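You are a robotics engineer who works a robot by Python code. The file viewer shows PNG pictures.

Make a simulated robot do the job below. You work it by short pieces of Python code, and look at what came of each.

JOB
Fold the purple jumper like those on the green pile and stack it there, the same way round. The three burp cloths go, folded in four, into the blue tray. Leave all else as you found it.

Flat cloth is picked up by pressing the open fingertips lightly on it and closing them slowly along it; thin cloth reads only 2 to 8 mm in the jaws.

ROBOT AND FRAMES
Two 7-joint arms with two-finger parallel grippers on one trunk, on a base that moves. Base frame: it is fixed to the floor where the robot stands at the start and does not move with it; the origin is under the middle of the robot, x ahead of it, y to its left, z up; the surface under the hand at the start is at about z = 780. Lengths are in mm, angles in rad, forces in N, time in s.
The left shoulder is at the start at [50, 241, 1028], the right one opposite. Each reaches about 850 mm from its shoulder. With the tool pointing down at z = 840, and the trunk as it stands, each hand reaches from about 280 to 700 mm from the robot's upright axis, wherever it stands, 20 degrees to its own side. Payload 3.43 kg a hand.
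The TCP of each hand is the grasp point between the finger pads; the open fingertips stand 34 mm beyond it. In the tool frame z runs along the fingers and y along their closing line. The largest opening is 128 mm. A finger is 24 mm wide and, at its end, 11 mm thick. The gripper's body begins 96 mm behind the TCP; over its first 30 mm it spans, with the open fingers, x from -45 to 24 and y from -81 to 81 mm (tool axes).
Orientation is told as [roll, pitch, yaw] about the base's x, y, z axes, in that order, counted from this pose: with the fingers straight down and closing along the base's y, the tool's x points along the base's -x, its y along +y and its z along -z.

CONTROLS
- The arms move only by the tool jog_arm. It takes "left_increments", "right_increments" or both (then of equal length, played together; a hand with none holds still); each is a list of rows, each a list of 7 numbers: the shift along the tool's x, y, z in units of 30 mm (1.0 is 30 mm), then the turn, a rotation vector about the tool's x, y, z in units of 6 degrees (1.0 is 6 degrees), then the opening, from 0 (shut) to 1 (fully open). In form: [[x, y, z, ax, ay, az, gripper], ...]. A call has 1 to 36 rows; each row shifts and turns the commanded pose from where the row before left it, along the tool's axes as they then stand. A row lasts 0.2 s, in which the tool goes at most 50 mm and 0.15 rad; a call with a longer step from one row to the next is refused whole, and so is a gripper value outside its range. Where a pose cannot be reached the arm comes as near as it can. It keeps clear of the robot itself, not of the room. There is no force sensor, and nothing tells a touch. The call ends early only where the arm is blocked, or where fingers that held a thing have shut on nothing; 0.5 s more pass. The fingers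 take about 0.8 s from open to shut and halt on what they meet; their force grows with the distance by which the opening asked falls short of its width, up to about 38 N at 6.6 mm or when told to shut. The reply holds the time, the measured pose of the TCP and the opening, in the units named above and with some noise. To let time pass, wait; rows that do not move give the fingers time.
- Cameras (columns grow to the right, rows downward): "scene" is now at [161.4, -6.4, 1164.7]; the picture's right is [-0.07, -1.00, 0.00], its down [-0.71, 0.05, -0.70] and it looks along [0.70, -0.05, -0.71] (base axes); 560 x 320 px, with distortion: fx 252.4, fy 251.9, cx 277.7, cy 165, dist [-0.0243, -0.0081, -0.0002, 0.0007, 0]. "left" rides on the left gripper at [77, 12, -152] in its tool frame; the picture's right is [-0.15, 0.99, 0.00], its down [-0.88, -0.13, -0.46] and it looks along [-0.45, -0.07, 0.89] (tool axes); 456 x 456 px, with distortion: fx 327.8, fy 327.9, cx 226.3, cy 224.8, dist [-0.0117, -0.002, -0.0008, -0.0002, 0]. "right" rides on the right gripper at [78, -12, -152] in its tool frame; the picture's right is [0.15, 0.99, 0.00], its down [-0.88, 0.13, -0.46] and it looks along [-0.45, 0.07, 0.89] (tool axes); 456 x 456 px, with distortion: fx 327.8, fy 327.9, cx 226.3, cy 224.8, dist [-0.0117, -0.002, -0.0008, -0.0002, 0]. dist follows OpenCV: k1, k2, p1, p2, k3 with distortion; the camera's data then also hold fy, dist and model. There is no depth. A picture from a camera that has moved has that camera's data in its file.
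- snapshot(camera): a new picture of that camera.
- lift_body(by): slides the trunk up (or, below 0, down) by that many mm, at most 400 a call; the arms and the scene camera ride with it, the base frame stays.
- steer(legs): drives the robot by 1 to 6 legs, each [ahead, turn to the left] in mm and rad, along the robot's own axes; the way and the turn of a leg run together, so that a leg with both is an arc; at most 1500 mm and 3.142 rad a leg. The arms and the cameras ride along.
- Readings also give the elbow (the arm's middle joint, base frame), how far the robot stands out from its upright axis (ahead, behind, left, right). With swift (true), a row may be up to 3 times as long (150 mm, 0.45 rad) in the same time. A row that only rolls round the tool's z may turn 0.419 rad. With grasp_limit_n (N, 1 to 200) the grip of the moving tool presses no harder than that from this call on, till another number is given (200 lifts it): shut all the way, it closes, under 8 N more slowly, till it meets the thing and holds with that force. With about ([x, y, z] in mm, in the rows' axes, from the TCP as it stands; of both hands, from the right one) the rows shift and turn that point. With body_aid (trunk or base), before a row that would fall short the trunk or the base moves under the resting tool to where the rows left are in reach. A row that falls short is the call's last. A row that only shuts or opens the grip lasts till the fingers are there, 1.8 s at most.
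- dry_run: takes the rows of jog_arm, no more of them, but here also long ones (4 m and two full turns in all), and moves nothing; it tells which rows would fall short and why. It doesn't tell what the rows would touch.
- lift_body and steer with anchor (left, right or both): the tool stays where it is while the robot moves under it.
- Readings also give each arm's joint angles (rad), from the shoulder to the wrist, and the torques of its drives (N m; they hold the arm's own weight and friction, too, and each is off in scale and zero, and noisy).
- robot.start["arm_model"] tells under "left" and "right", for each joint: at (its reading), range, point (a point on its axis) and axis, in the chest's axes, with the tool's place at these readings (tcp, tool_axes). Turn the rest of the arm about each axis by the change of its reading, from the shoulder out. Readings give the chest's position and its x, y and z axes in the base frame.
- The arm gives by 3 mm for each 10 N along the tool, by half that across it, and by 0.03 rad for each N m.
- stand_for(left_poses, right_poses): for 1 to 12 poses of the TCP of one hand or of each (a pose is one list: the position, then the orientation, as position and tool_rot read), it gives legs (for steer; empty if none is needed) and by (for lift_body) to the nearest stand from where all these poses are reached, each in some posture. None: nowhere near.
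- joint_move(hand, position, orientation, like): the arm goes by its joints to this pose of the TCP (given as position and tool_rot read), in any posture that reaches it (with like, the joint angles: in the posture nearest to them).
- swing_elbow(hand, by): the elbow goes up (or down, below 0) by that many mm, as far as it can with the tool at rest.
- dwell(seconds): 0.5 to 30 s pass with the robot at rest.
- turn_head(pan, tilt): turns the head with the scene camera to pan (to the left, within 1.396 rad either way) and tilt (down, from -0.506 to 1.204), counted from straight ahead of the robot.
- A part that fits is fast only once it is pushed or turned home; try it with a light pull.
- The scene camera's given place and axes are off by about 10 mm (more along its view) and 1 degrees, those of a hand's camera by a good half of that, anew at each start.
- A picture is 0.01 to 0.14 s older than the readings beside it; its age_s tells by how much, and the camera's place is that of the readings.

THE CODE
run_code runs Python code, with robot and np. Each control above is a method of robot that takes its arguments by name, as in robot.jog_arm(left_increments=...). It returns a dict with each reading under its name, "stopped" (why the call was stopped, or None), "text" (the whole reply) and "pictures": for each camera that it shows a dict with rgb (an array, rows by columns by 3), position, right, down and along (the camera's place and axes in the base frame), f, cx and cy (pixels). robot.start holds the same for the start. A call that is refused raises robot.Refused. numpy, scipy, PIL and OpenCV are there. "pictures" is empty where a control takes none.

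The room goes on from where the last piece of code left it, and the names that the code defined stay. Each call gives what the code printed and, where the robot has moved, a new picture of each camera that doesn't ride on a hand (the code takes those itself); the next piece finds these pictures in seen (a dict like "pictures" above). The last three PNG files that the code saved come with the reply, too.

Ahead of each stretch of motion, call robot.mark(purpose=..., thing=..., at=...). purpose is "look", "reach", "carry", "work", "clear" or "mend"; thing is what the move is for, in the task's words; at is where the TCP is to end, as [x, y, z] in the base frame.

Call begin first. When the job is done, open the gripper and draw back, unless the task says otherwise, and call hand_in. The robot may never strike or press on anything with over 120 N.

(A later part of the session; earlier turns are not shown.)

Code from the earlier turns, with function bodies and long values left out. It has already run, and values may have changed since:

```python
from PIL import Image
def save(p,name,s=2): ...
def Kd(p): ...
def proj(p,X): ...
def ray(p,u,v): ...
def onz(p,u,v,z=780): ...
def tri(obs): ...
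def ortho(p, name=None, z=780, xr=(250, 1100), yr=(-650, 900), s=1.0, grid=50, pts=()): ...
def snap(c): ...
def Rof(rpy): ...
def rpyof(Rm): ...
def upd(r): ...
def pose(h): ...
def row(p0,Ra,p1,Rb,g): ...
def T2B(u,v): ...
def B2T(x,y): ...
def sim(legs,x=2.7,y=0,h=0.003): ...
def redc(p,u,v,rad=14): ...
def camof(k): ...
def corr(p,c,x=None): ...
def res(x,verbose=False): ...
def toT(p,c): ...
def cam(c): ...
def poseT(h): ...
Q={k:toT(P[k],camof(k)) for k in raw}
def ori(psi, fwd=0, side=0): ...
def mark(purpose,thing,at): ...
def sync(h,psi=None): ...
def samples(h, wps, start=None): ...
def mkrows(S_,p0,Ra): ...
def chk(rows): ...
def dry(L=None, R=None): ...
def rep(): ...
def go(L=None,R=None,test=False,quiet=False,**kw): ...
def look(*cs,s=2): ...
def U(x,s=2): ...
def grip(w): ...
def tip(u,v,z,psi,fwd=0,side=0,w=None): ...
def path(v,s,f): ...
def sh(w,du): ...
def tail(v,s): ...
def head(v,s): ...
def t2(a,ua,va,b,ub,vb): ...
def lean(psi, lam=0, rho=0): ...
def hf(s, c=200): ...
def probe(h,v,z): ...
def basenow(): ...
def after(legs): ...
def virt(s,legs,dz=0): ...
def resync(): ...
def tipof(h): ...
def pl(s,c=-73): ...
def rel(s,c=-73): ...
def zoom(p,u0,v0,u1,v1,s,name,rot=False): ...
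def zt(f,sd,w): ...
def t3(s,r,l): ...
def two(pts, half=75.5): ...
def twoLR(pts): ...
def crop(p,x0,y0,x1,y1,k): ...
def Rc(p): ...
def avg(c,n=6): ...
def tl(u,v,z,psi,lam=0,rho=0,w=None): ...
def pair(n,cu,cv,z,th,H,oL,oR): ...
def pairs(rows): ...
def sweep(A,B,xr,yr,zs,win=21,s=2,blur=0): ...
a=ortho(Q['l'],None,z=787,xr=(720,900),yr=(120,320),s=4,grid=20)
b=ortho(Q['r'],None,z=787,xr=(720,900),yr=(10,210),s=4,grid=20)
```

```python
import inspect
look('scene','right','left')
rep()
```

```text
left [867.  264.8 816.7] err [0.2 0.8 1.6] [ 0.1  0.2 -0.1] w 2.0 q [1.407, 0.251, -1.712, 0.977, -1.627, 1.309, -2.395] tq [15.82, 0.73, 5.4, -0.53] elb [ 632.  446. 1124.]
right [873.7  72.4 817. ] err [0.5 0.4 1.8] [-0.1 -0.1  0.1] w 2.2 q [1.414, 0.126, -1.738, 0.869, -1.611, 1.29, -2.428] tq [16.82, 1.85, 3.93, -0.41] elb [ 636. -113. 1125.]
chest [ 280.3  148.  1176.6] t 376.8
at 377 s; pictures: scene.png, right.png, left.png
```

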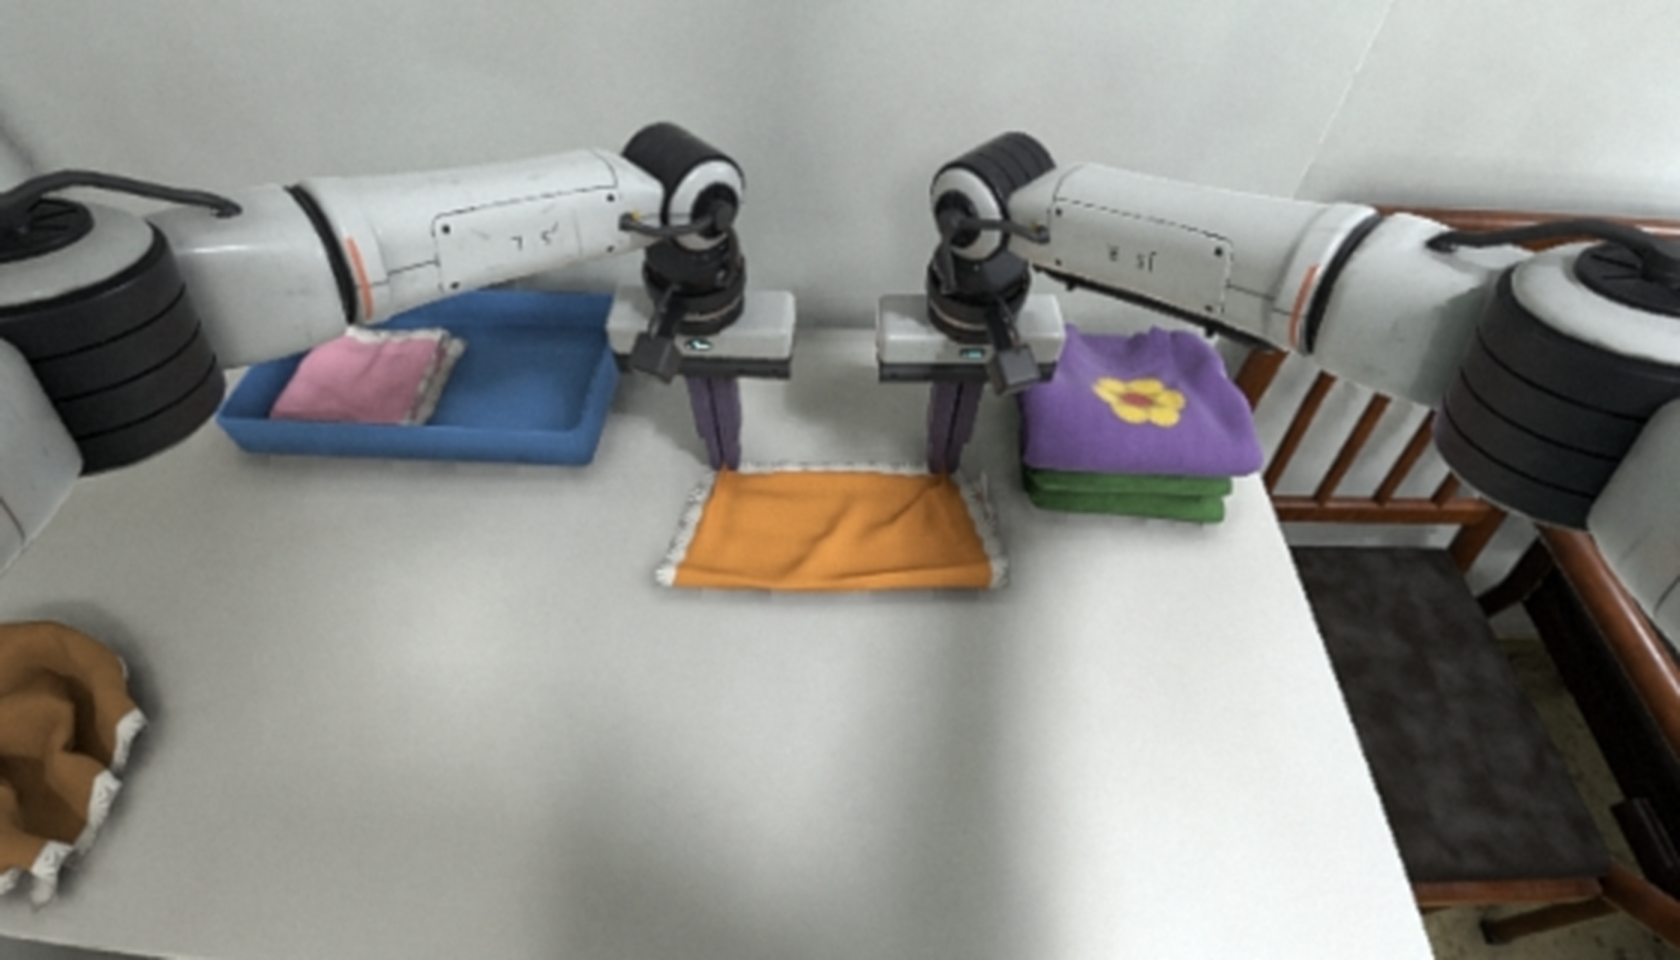

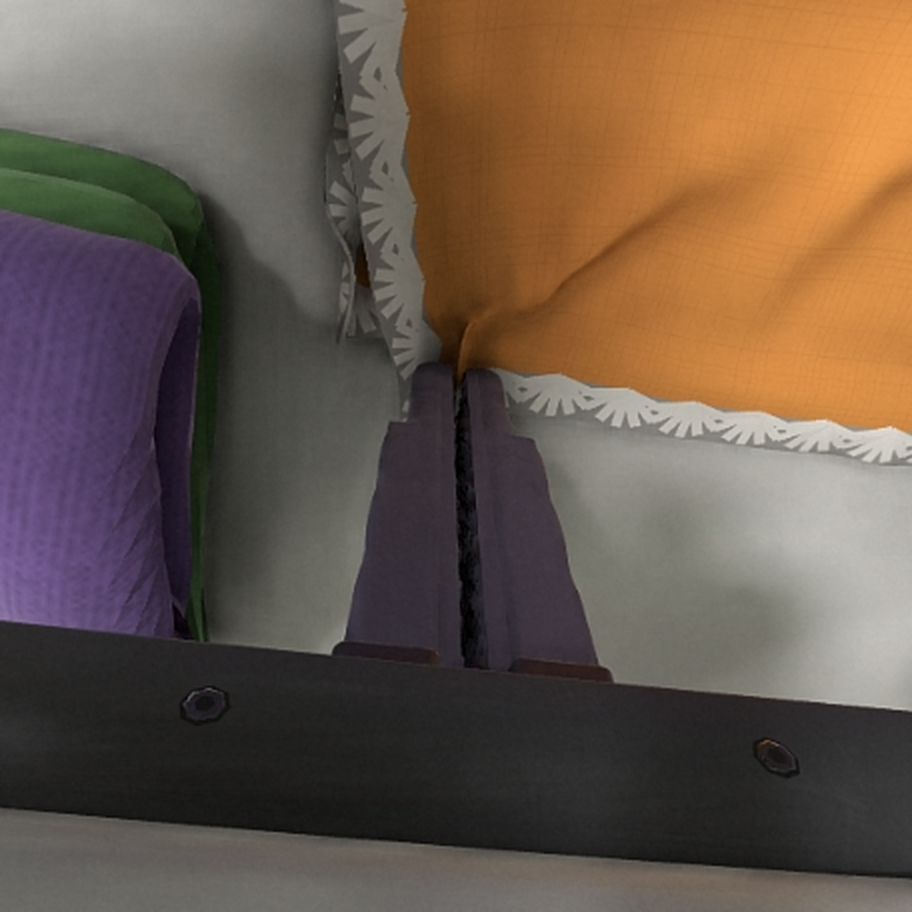

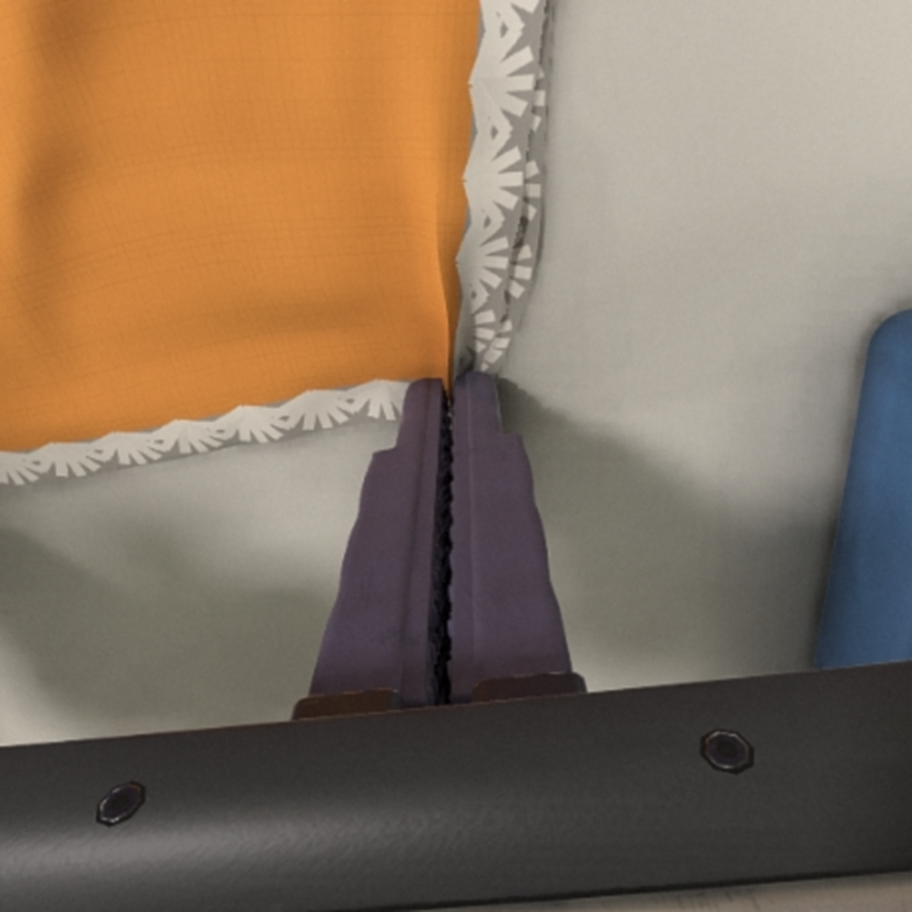

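```python
mark('mend','orange burp cloth',(680,163,897))
kw=pairs([(2,864,167,797,90,96,(0,4,-2),(2,5,2)),(3,838,166,832,90,97,(0,9,-6),(1,10,6))])
go(**kw)
look('scene','right','left')
```

```text
left [832.6 266.4 866.2] err [-0.1 -0.1  0.8] [ 0.1 -0.   0.1] w 2.0 q [1.496, 0.503, -1.714, 1.457, -1.693, 1.211, -2.149] tq [15.06, 1.18, 7.49, -0.49] elb [ 611.  521. 1155.]
right [832.4  66.2 866. ] err [0.3 0.7 0.7] [-0.2 -0.   0.1] w 2.2 q [1.503, 0.41, -1.731, 1.429, -1.712, 1.201, -2.096] tq [16.58, 1.77, 6.59, -0.91] elb [ 622. -199. 1156.]
chest [ 280.8  148.  1178.9] t 378.2
at 378 s; pictures: scene, scene.png, right.png, left.png
```

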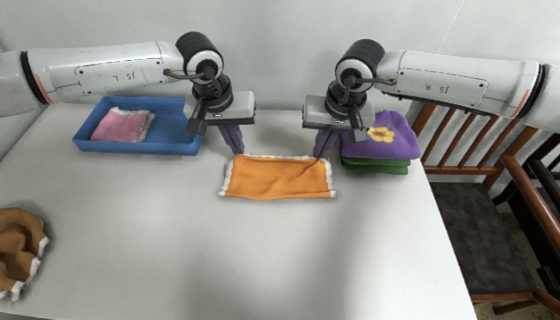

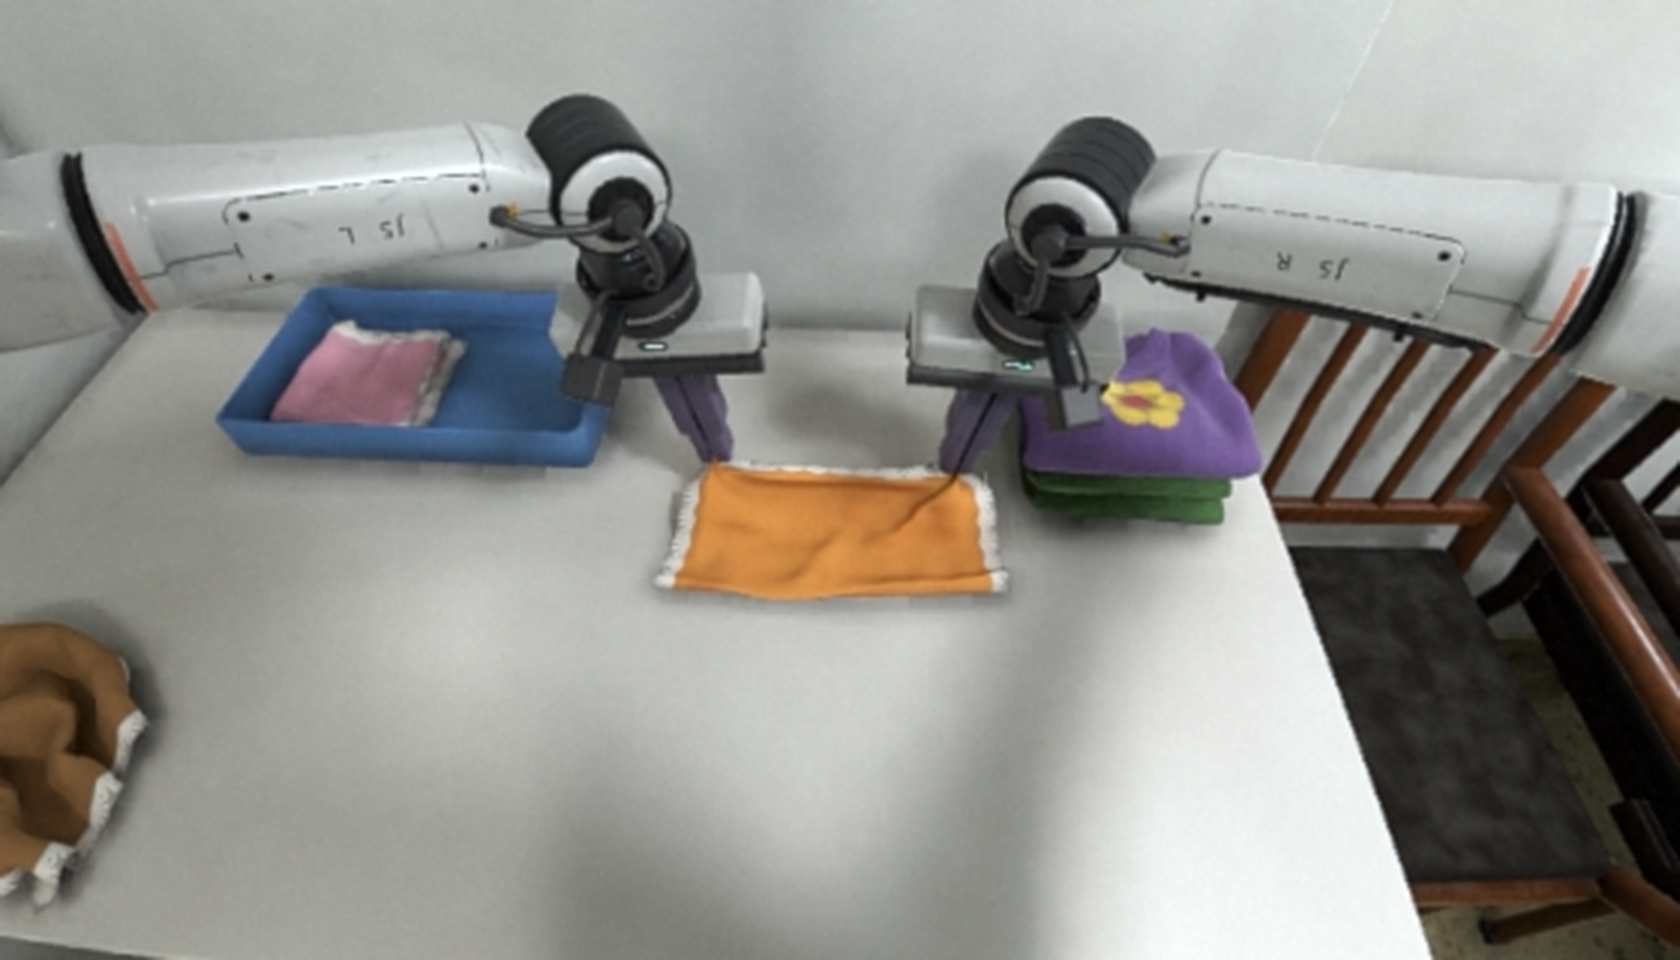

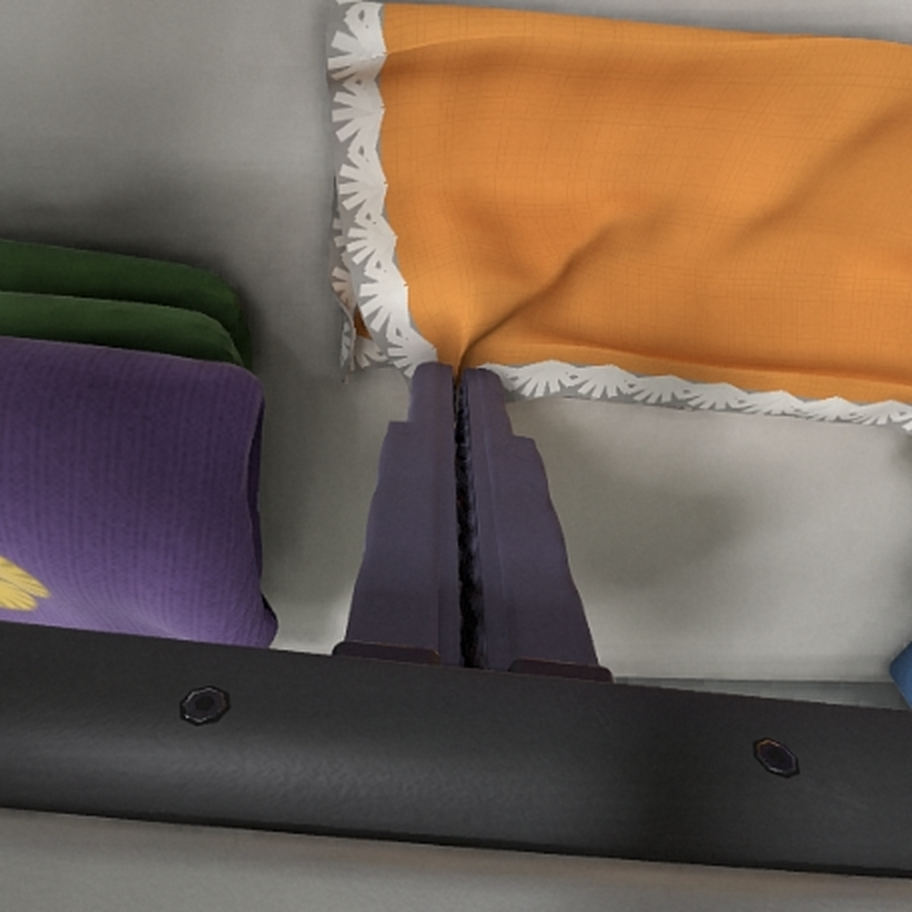

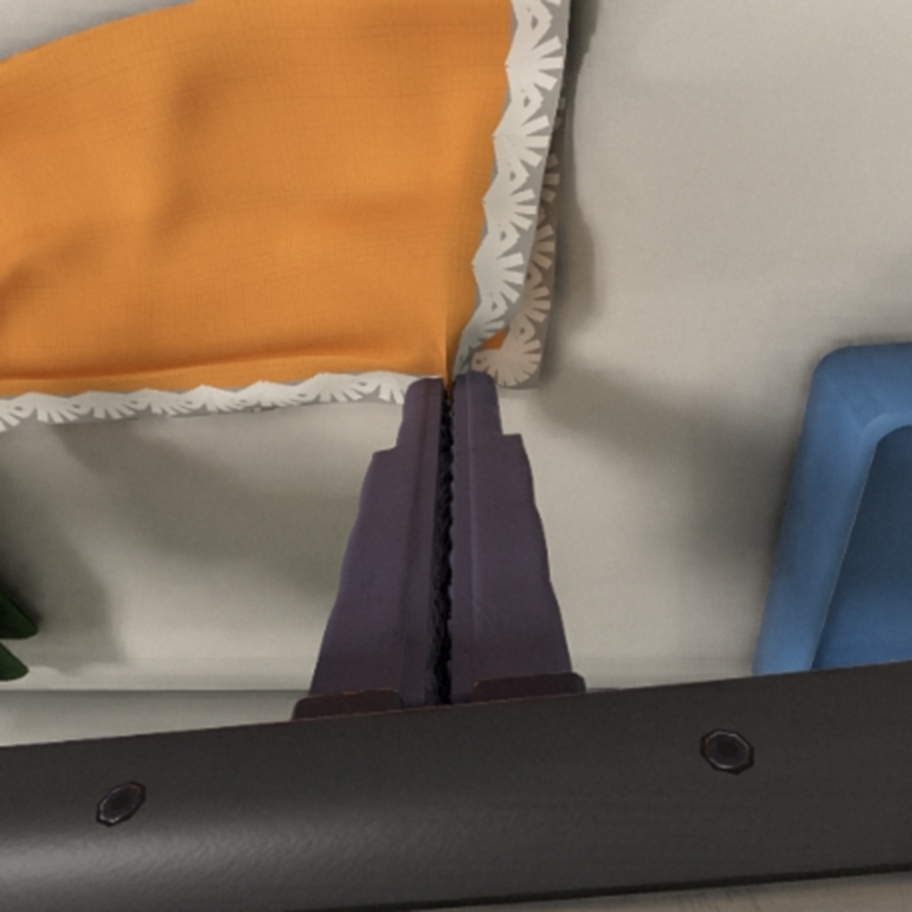

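```python
kw=pairs([(3,795,165,874,90,97,(0,14,-8),(0,14,8)),(3,738,164,895,90,97.5,(0,18,-10),(0,18,10)),(4,676,163,897,90,98,(0,20,-10),(0,20,10))])
go(**kw)
look('scene','right','left')
```

```text
left [664.1 266.8 928.7] err [-0.3  0.3  0.2] [ 0.   0.2 -0. ] w 2.0 q [1.571, 0.824, -1.703, 2.363, -2.018, 1.311, -1.503] tq [10.46, 1.69, 6.23, -0.53] elb [ 556.  603. 1177.]
right [665.2  59.5 929.5] err [0.8 0.1 1. ] [0.1 0.3 0.1] w 2.2 q [1.618, 0.696, -1.742, 2.318, -2.007, 1.302, -1.419] tq [11.9, 1.67, 5.39, -0.73] elb [ 580. -277. 1188.]
chest [ 280.6  147.9 1179.7] t 380.7
at 381 s; pictures: scene, scene.png, right.png, left.png
```

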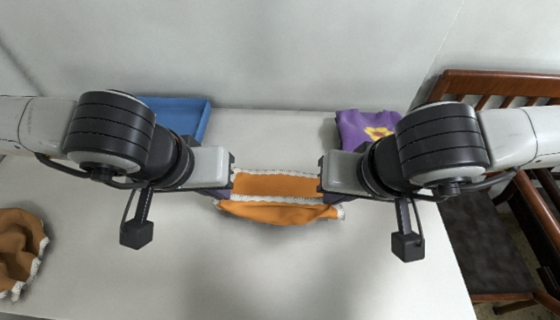

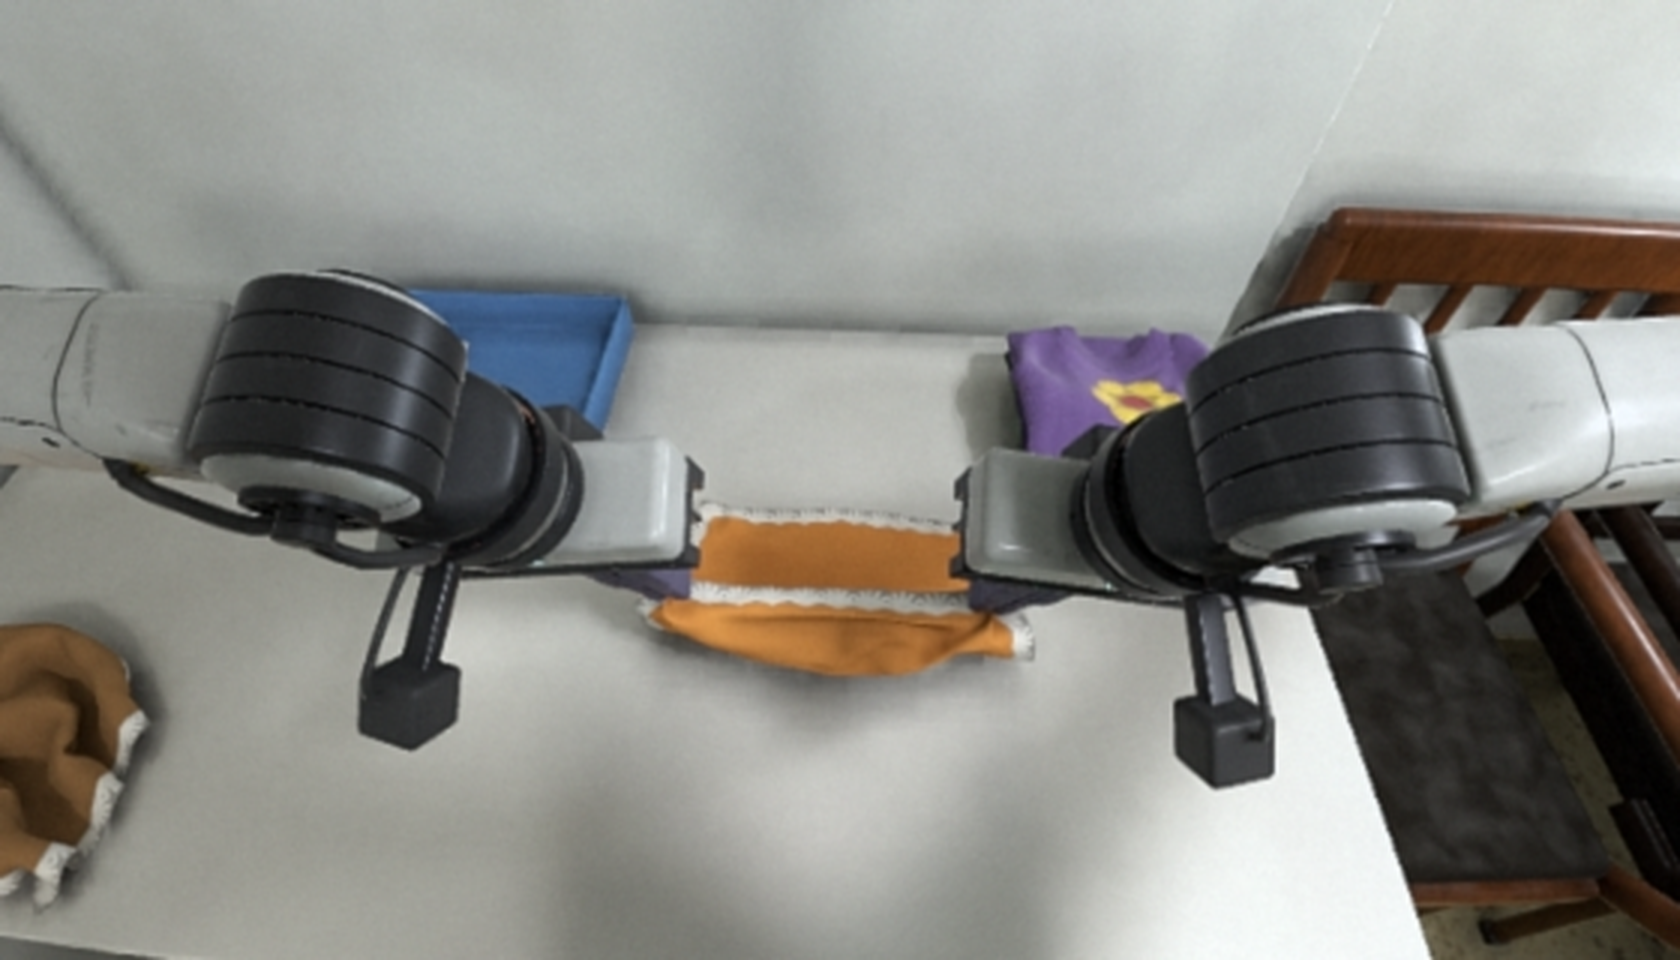

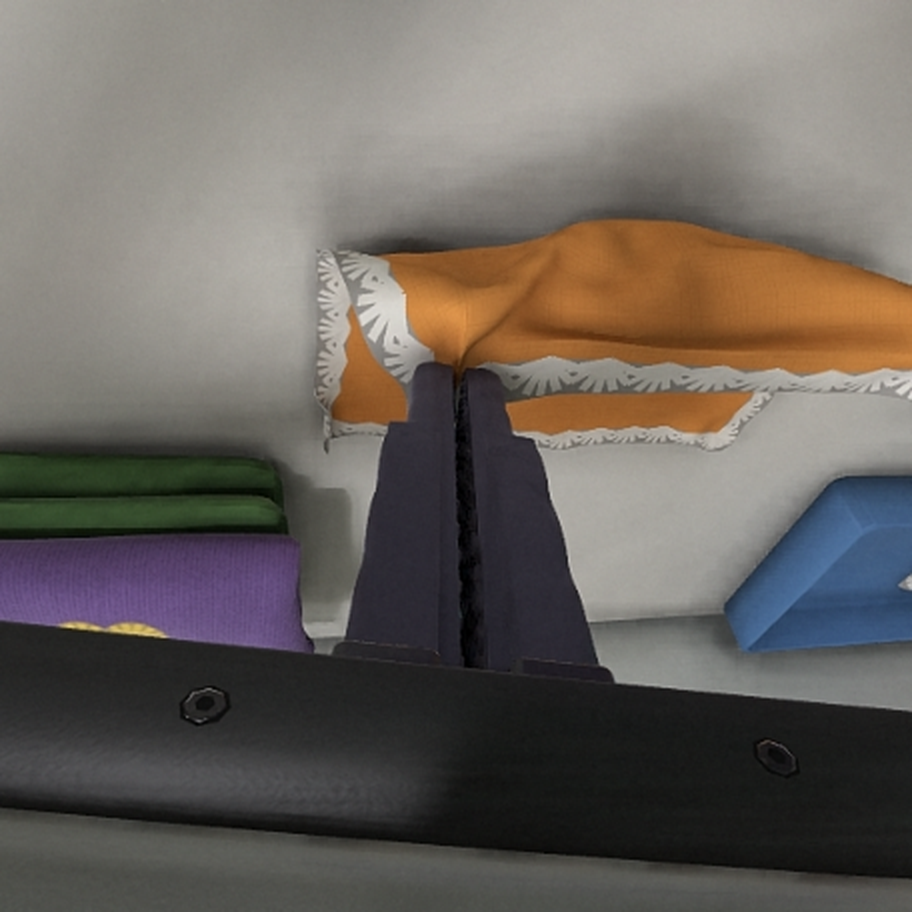

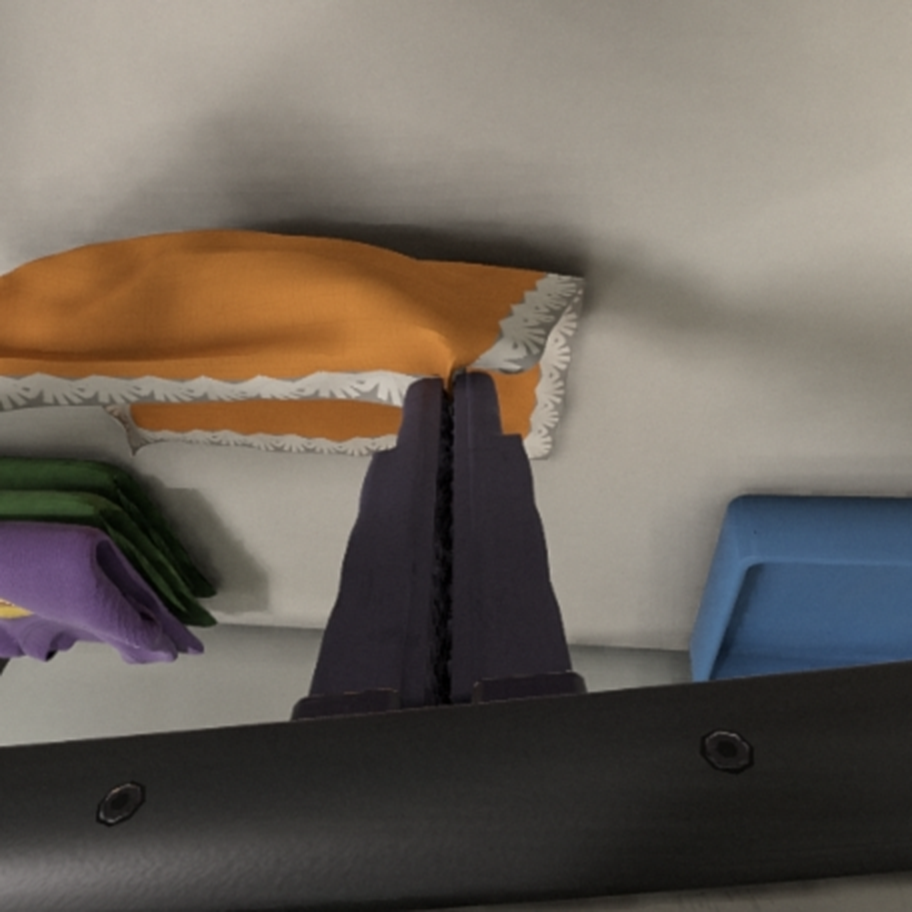

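```python
for nm,c,x,y in(('LL far','l',549,457),('LR far','l',135,455),('L near','l',584,279),('mid far l','l',300,453),('RL far','r',728,450),('RR far','r',326,440),('R near','r',318,250),('mid far r','r',600,447)):
    print(nm,onz(Q[c],U(x),U(y),784).round(1))
print(onz(Q['s'],U(700,3),U(503,3),784).round(1),onz(Q['s'],U(830,3),U(507,3),784).round(1),onz(Q['s'],U(1033,3),U(660,3),784).round(1))
t2('l',549,457,'r',728,450); t2('l',135,455,'r',326,450)
```

```text
LL far [823.4 282.3 784. ]
LR far [824.2  14.6 784. ]
L near [705.9 300.6 784. ]
mid far l [821.2 130.4 784. ]
RL far [827.4 285.3 784. ]
RR far [816.8  25.9 784. ]
R near [696.   23.1 784. ]
mid far r [823.8 194.4 784. ]
[822.5 283.1 784. ] [824.2 170.3 784. ] [688.6  10.6 784. ]
[823.3 282.4 785.9] [array([-0. ,  1.2]), array([-0., -1.])]
[813.1  25.9 794.5] [array([0. , 0.3]), array([-0. , -0.4])]
at 381 s; pictures: none, as the robot has not moved
```

```python
mark('work','orange burp cloth',(808,160,797))
kw=pairs([(3,728,162,882,90,98,(0,17,-9),(0,17,9)),(3,780,160,838,90,98,(0,12,-8),(0,12,8)),(4,808,158,797,89,98,(0,7,-6),(0,7,6))])
go(**kw)
look('scene','right','left')
```

```text
left [806.1 259.8 831.1] err [0.5 0.3 0.5] [-0.1 -0.1  0.1] w 2.0 q [1.443, 0.51, -1.745, 1.511, -1.726, 1.173, -2.091] tq [15.01, 0.98, 7.41, -0.3] elb [ 609.  523. 1138.]
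right [801.8  57.4 831.2] err [-0.3  0.9  0.6] [-0.1 -0.3 -0.3] w 2.2 q [1.466, 0.452, -1.778, 1.504, -1.721, 1.162, -2.037] tq [16.33, 2.74, 6.21, -0.3] elb [ 616. -211. 1142.]
chest [ 280.6  148.  1176.6] t 383.7
at 384 s; pictures: scene, scene.png, right.png, left.png
```

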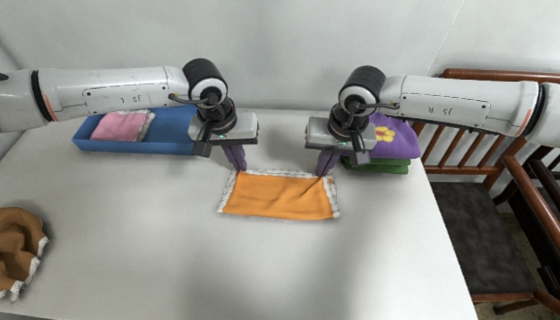

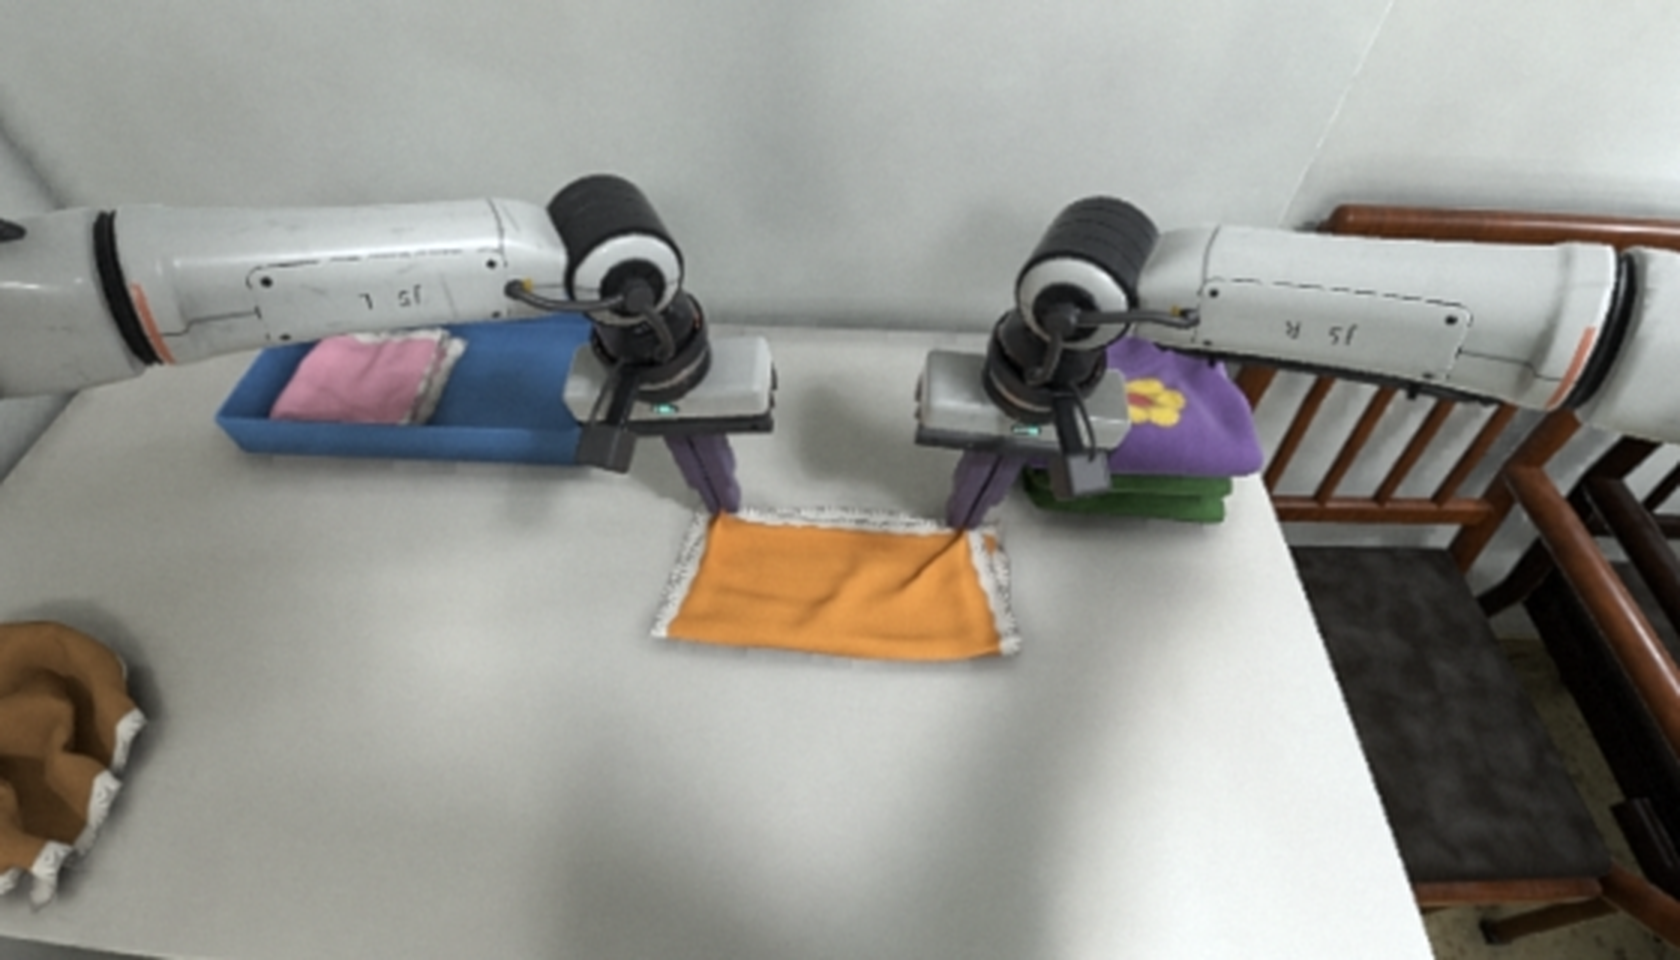

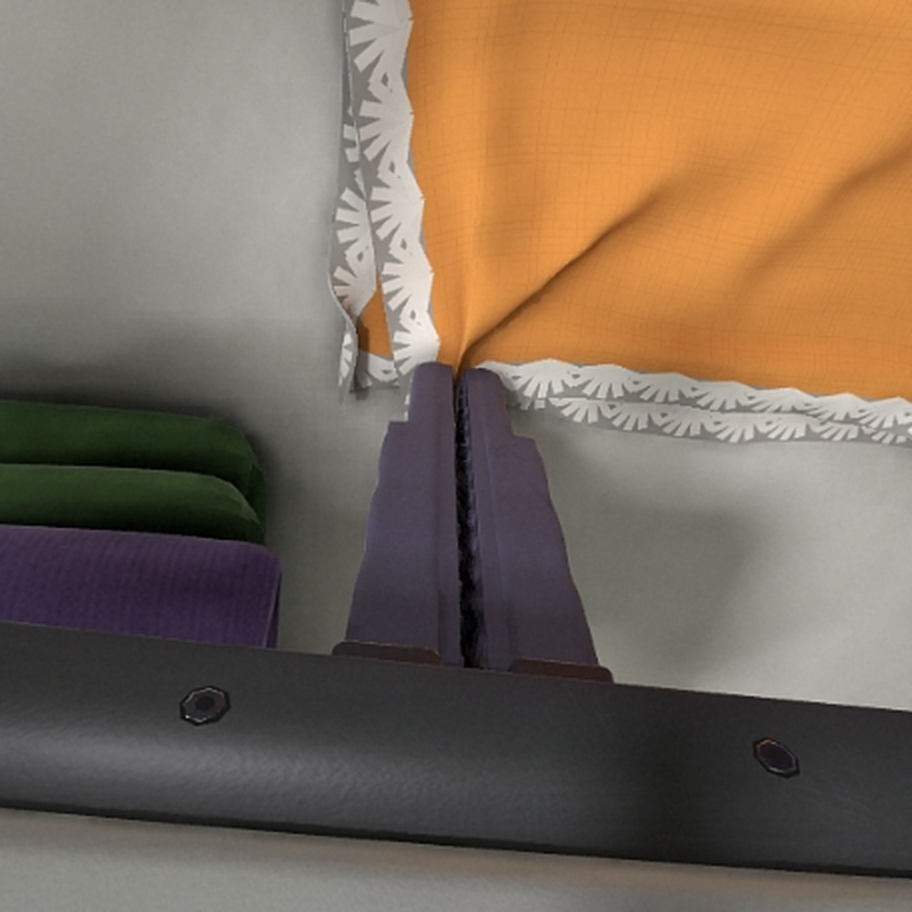

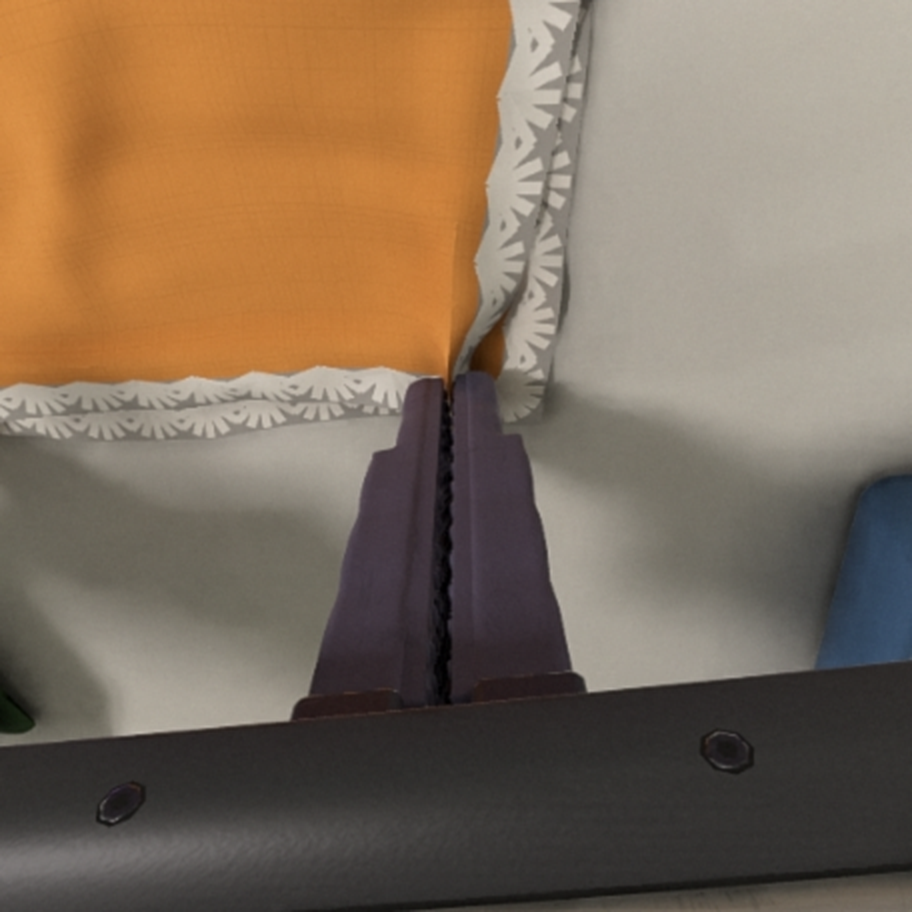

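```python
mark('clear','orange burp cloth',(790,290,850))
L=[(2,tip(817,257,794,0,5,-5)),(3,tip(818,265,796,0,5,-4,20)),(3,tip(818,282,812,0,8,-2,30)),(3,tip(790,300,850,0,18,0,34))]
R=[(2,tip(813,61,794,0,5,5)),(3,tip(814,53,796,0,5,4,20)),(3,tip(814,38,814,0,8,2,30)),(3,tip(806,55,860,0,12,2,36))]
go(L=L,R=R)
look('scene','right','left')
```

```text
left [779.6 299.3 882.9] err [ 0.1 -0.7  0.6] [ 0.1 -0.1  0.2] w 33.2 q [1.562, 0.67, -1.798, 1.876, -1.96, 1.258, -1.836] tq [13.41, 1.24, 7.49, -0.72] elb [ 586.  566. 1174.]
right [799.8  53.6 893.3] err [ 0.8 -0.2  0.1] [ 0.1  0.1 -0. ] w 35.8 q [1.588, 0.471, -1.772, 1.635, -1.752, 1.267, -1.93] tq [16.19, 2.18, 6.41, -0.95] elb [ 616. -217. 1182.]
chest [ 280.8  147.9 1180.5] t 386.4
at 386 s; pictures: scene, scene.png, right.png, left.png
```

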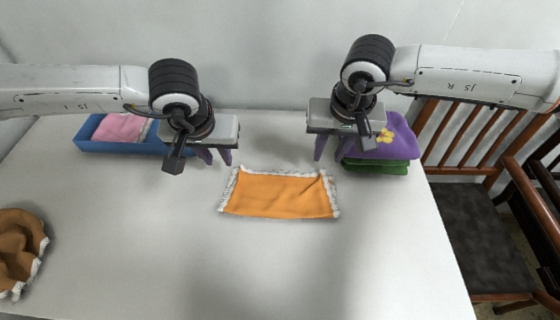

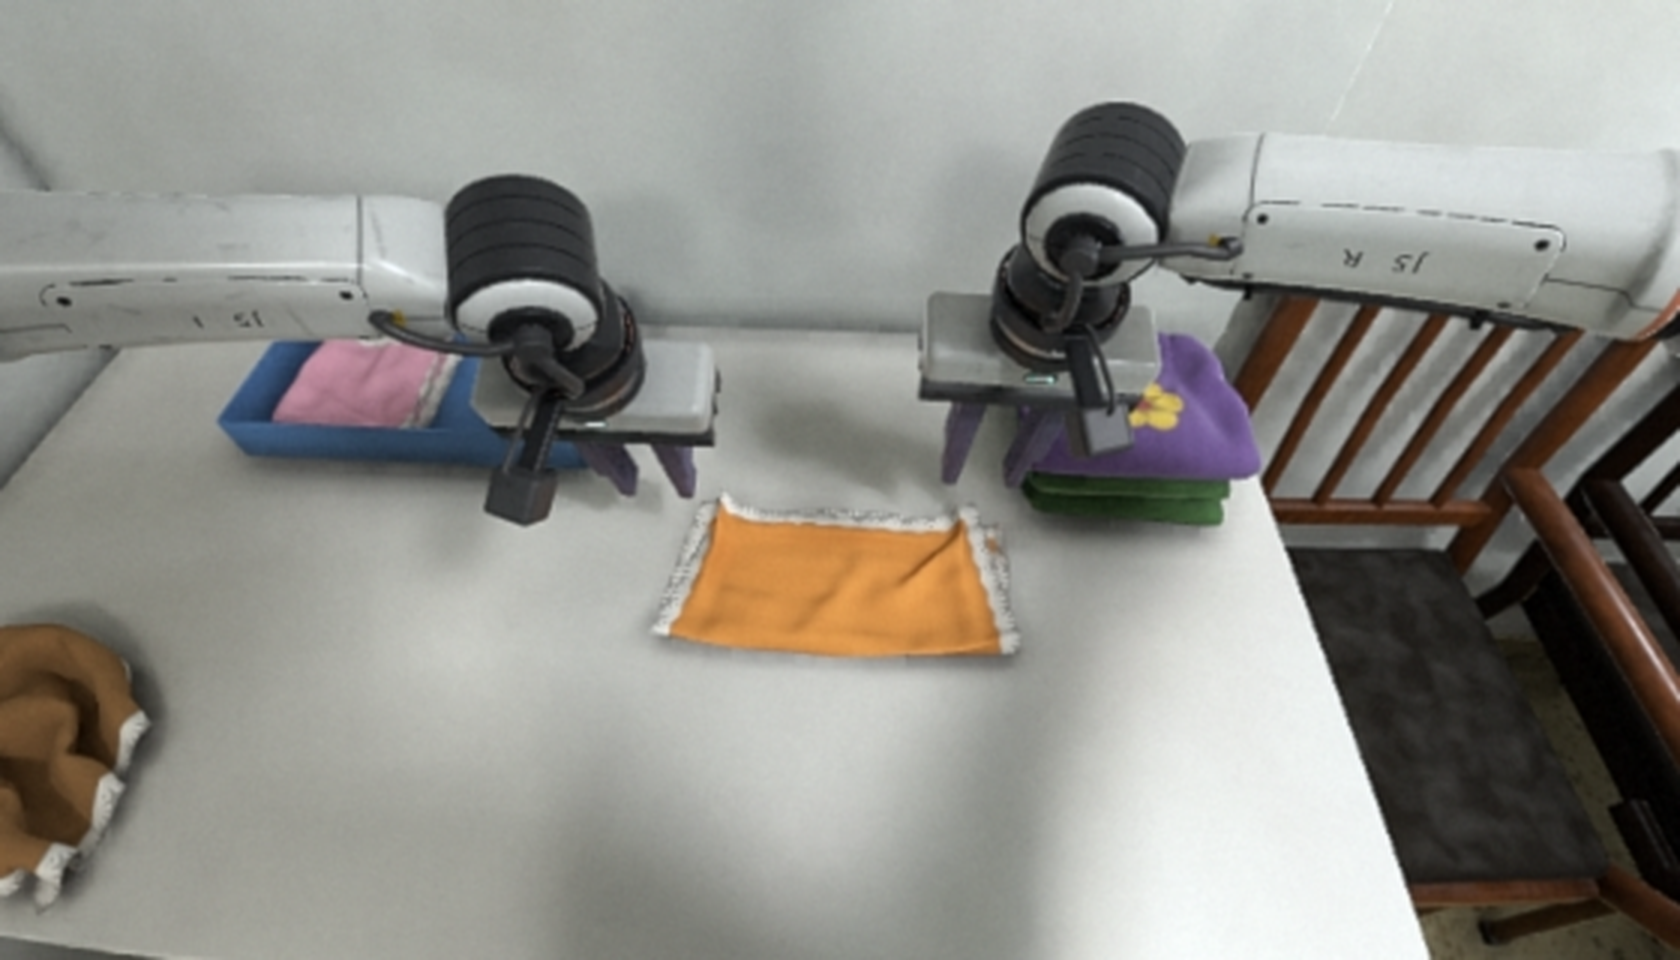

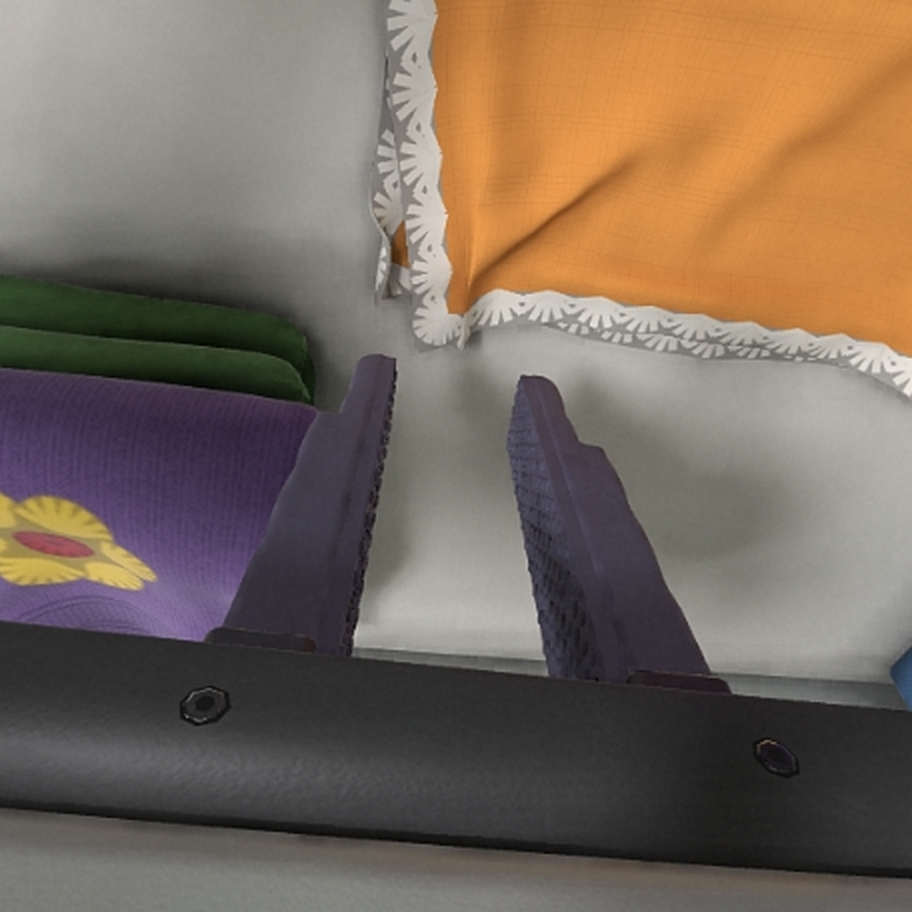

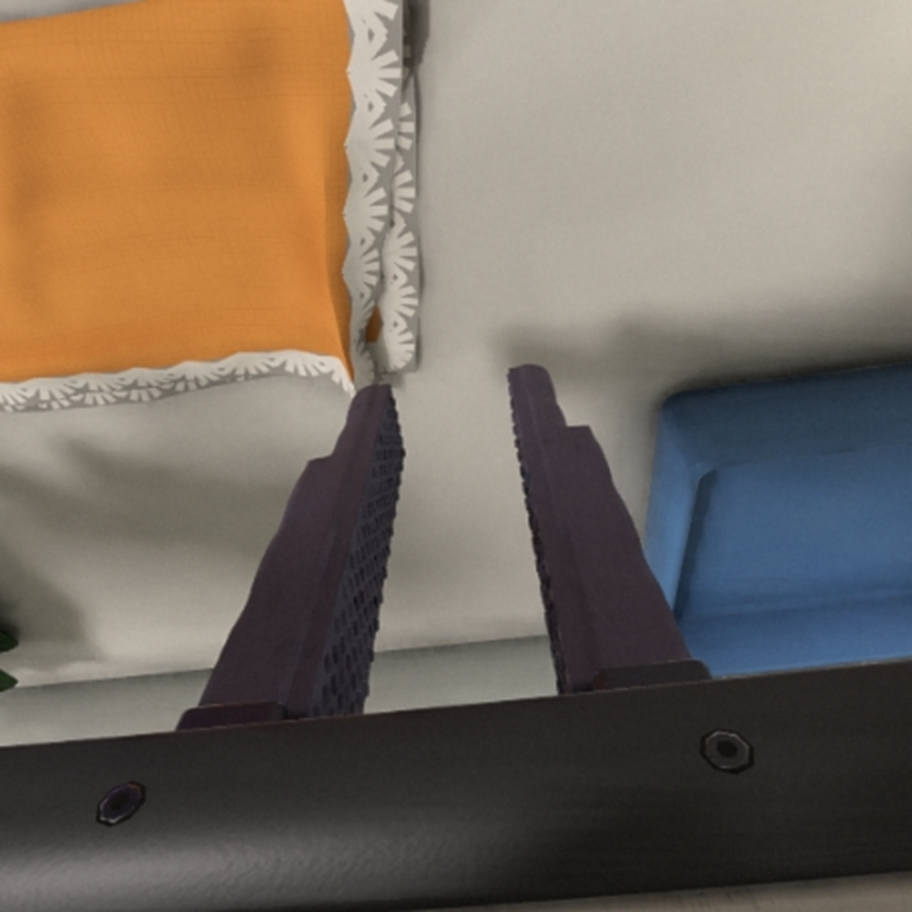

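```python
avg('scene'); 
for nm,c,x,y,z in(('LL far lower','l',416,370,785),('left mid','l',418,200,785),('left near','l',410,20,786),('top corner','l',352,392,800),('far mid','l',100,408,786),('RR lower','r',376,300,790),('R top corner','r',416,340,795),('right mid','r',382,100,785)):
    print(nm,onz(Q[c],U(x),U(y),z).round(1))
for nm,x,y,z in(('NL',653,633,787),('NR',1018,652,787),('Nmid',850,657,787),('FL',700,503,785),('FR',1000,522,790)):
    print(nm,onz(Q['s'],U(x,3),U(y,3),z).round(1))
ortho(Q['s'],'o.png',z=786,xr=(620,900),yr=(-40,380),s=3)
ortho(Q['l'],'ol.png',z=786,xr=(660,900),yr=(160,380),s=4)
ortho(Q['r'],'or.png',z=786,xr=(660,900),yr=(-20,220),s=4)
```

```text
LL far lower [824.  281.9 785. ]
left mid [753.3 294.7 785. ]
left near [701.5 301.1 786. ]
top corner [819.2 257.1 800. ]
far mid [821.4 146.9 786. ]
RR lower [811.9  25.3 790. ]
R top corner [824.9  42.6 795. ]
right mid [741.4  22.4 785. ]
NL [695.4 299.2 787. ]
NR [693.6  21.7 787. ]
Nmid [683.3 148.2 787. ]
FL [822.5 282.9 785. ]
FR [812.1  25.7 790. ]
at 386 s; pictures: o.png, ol.png, or.png
```

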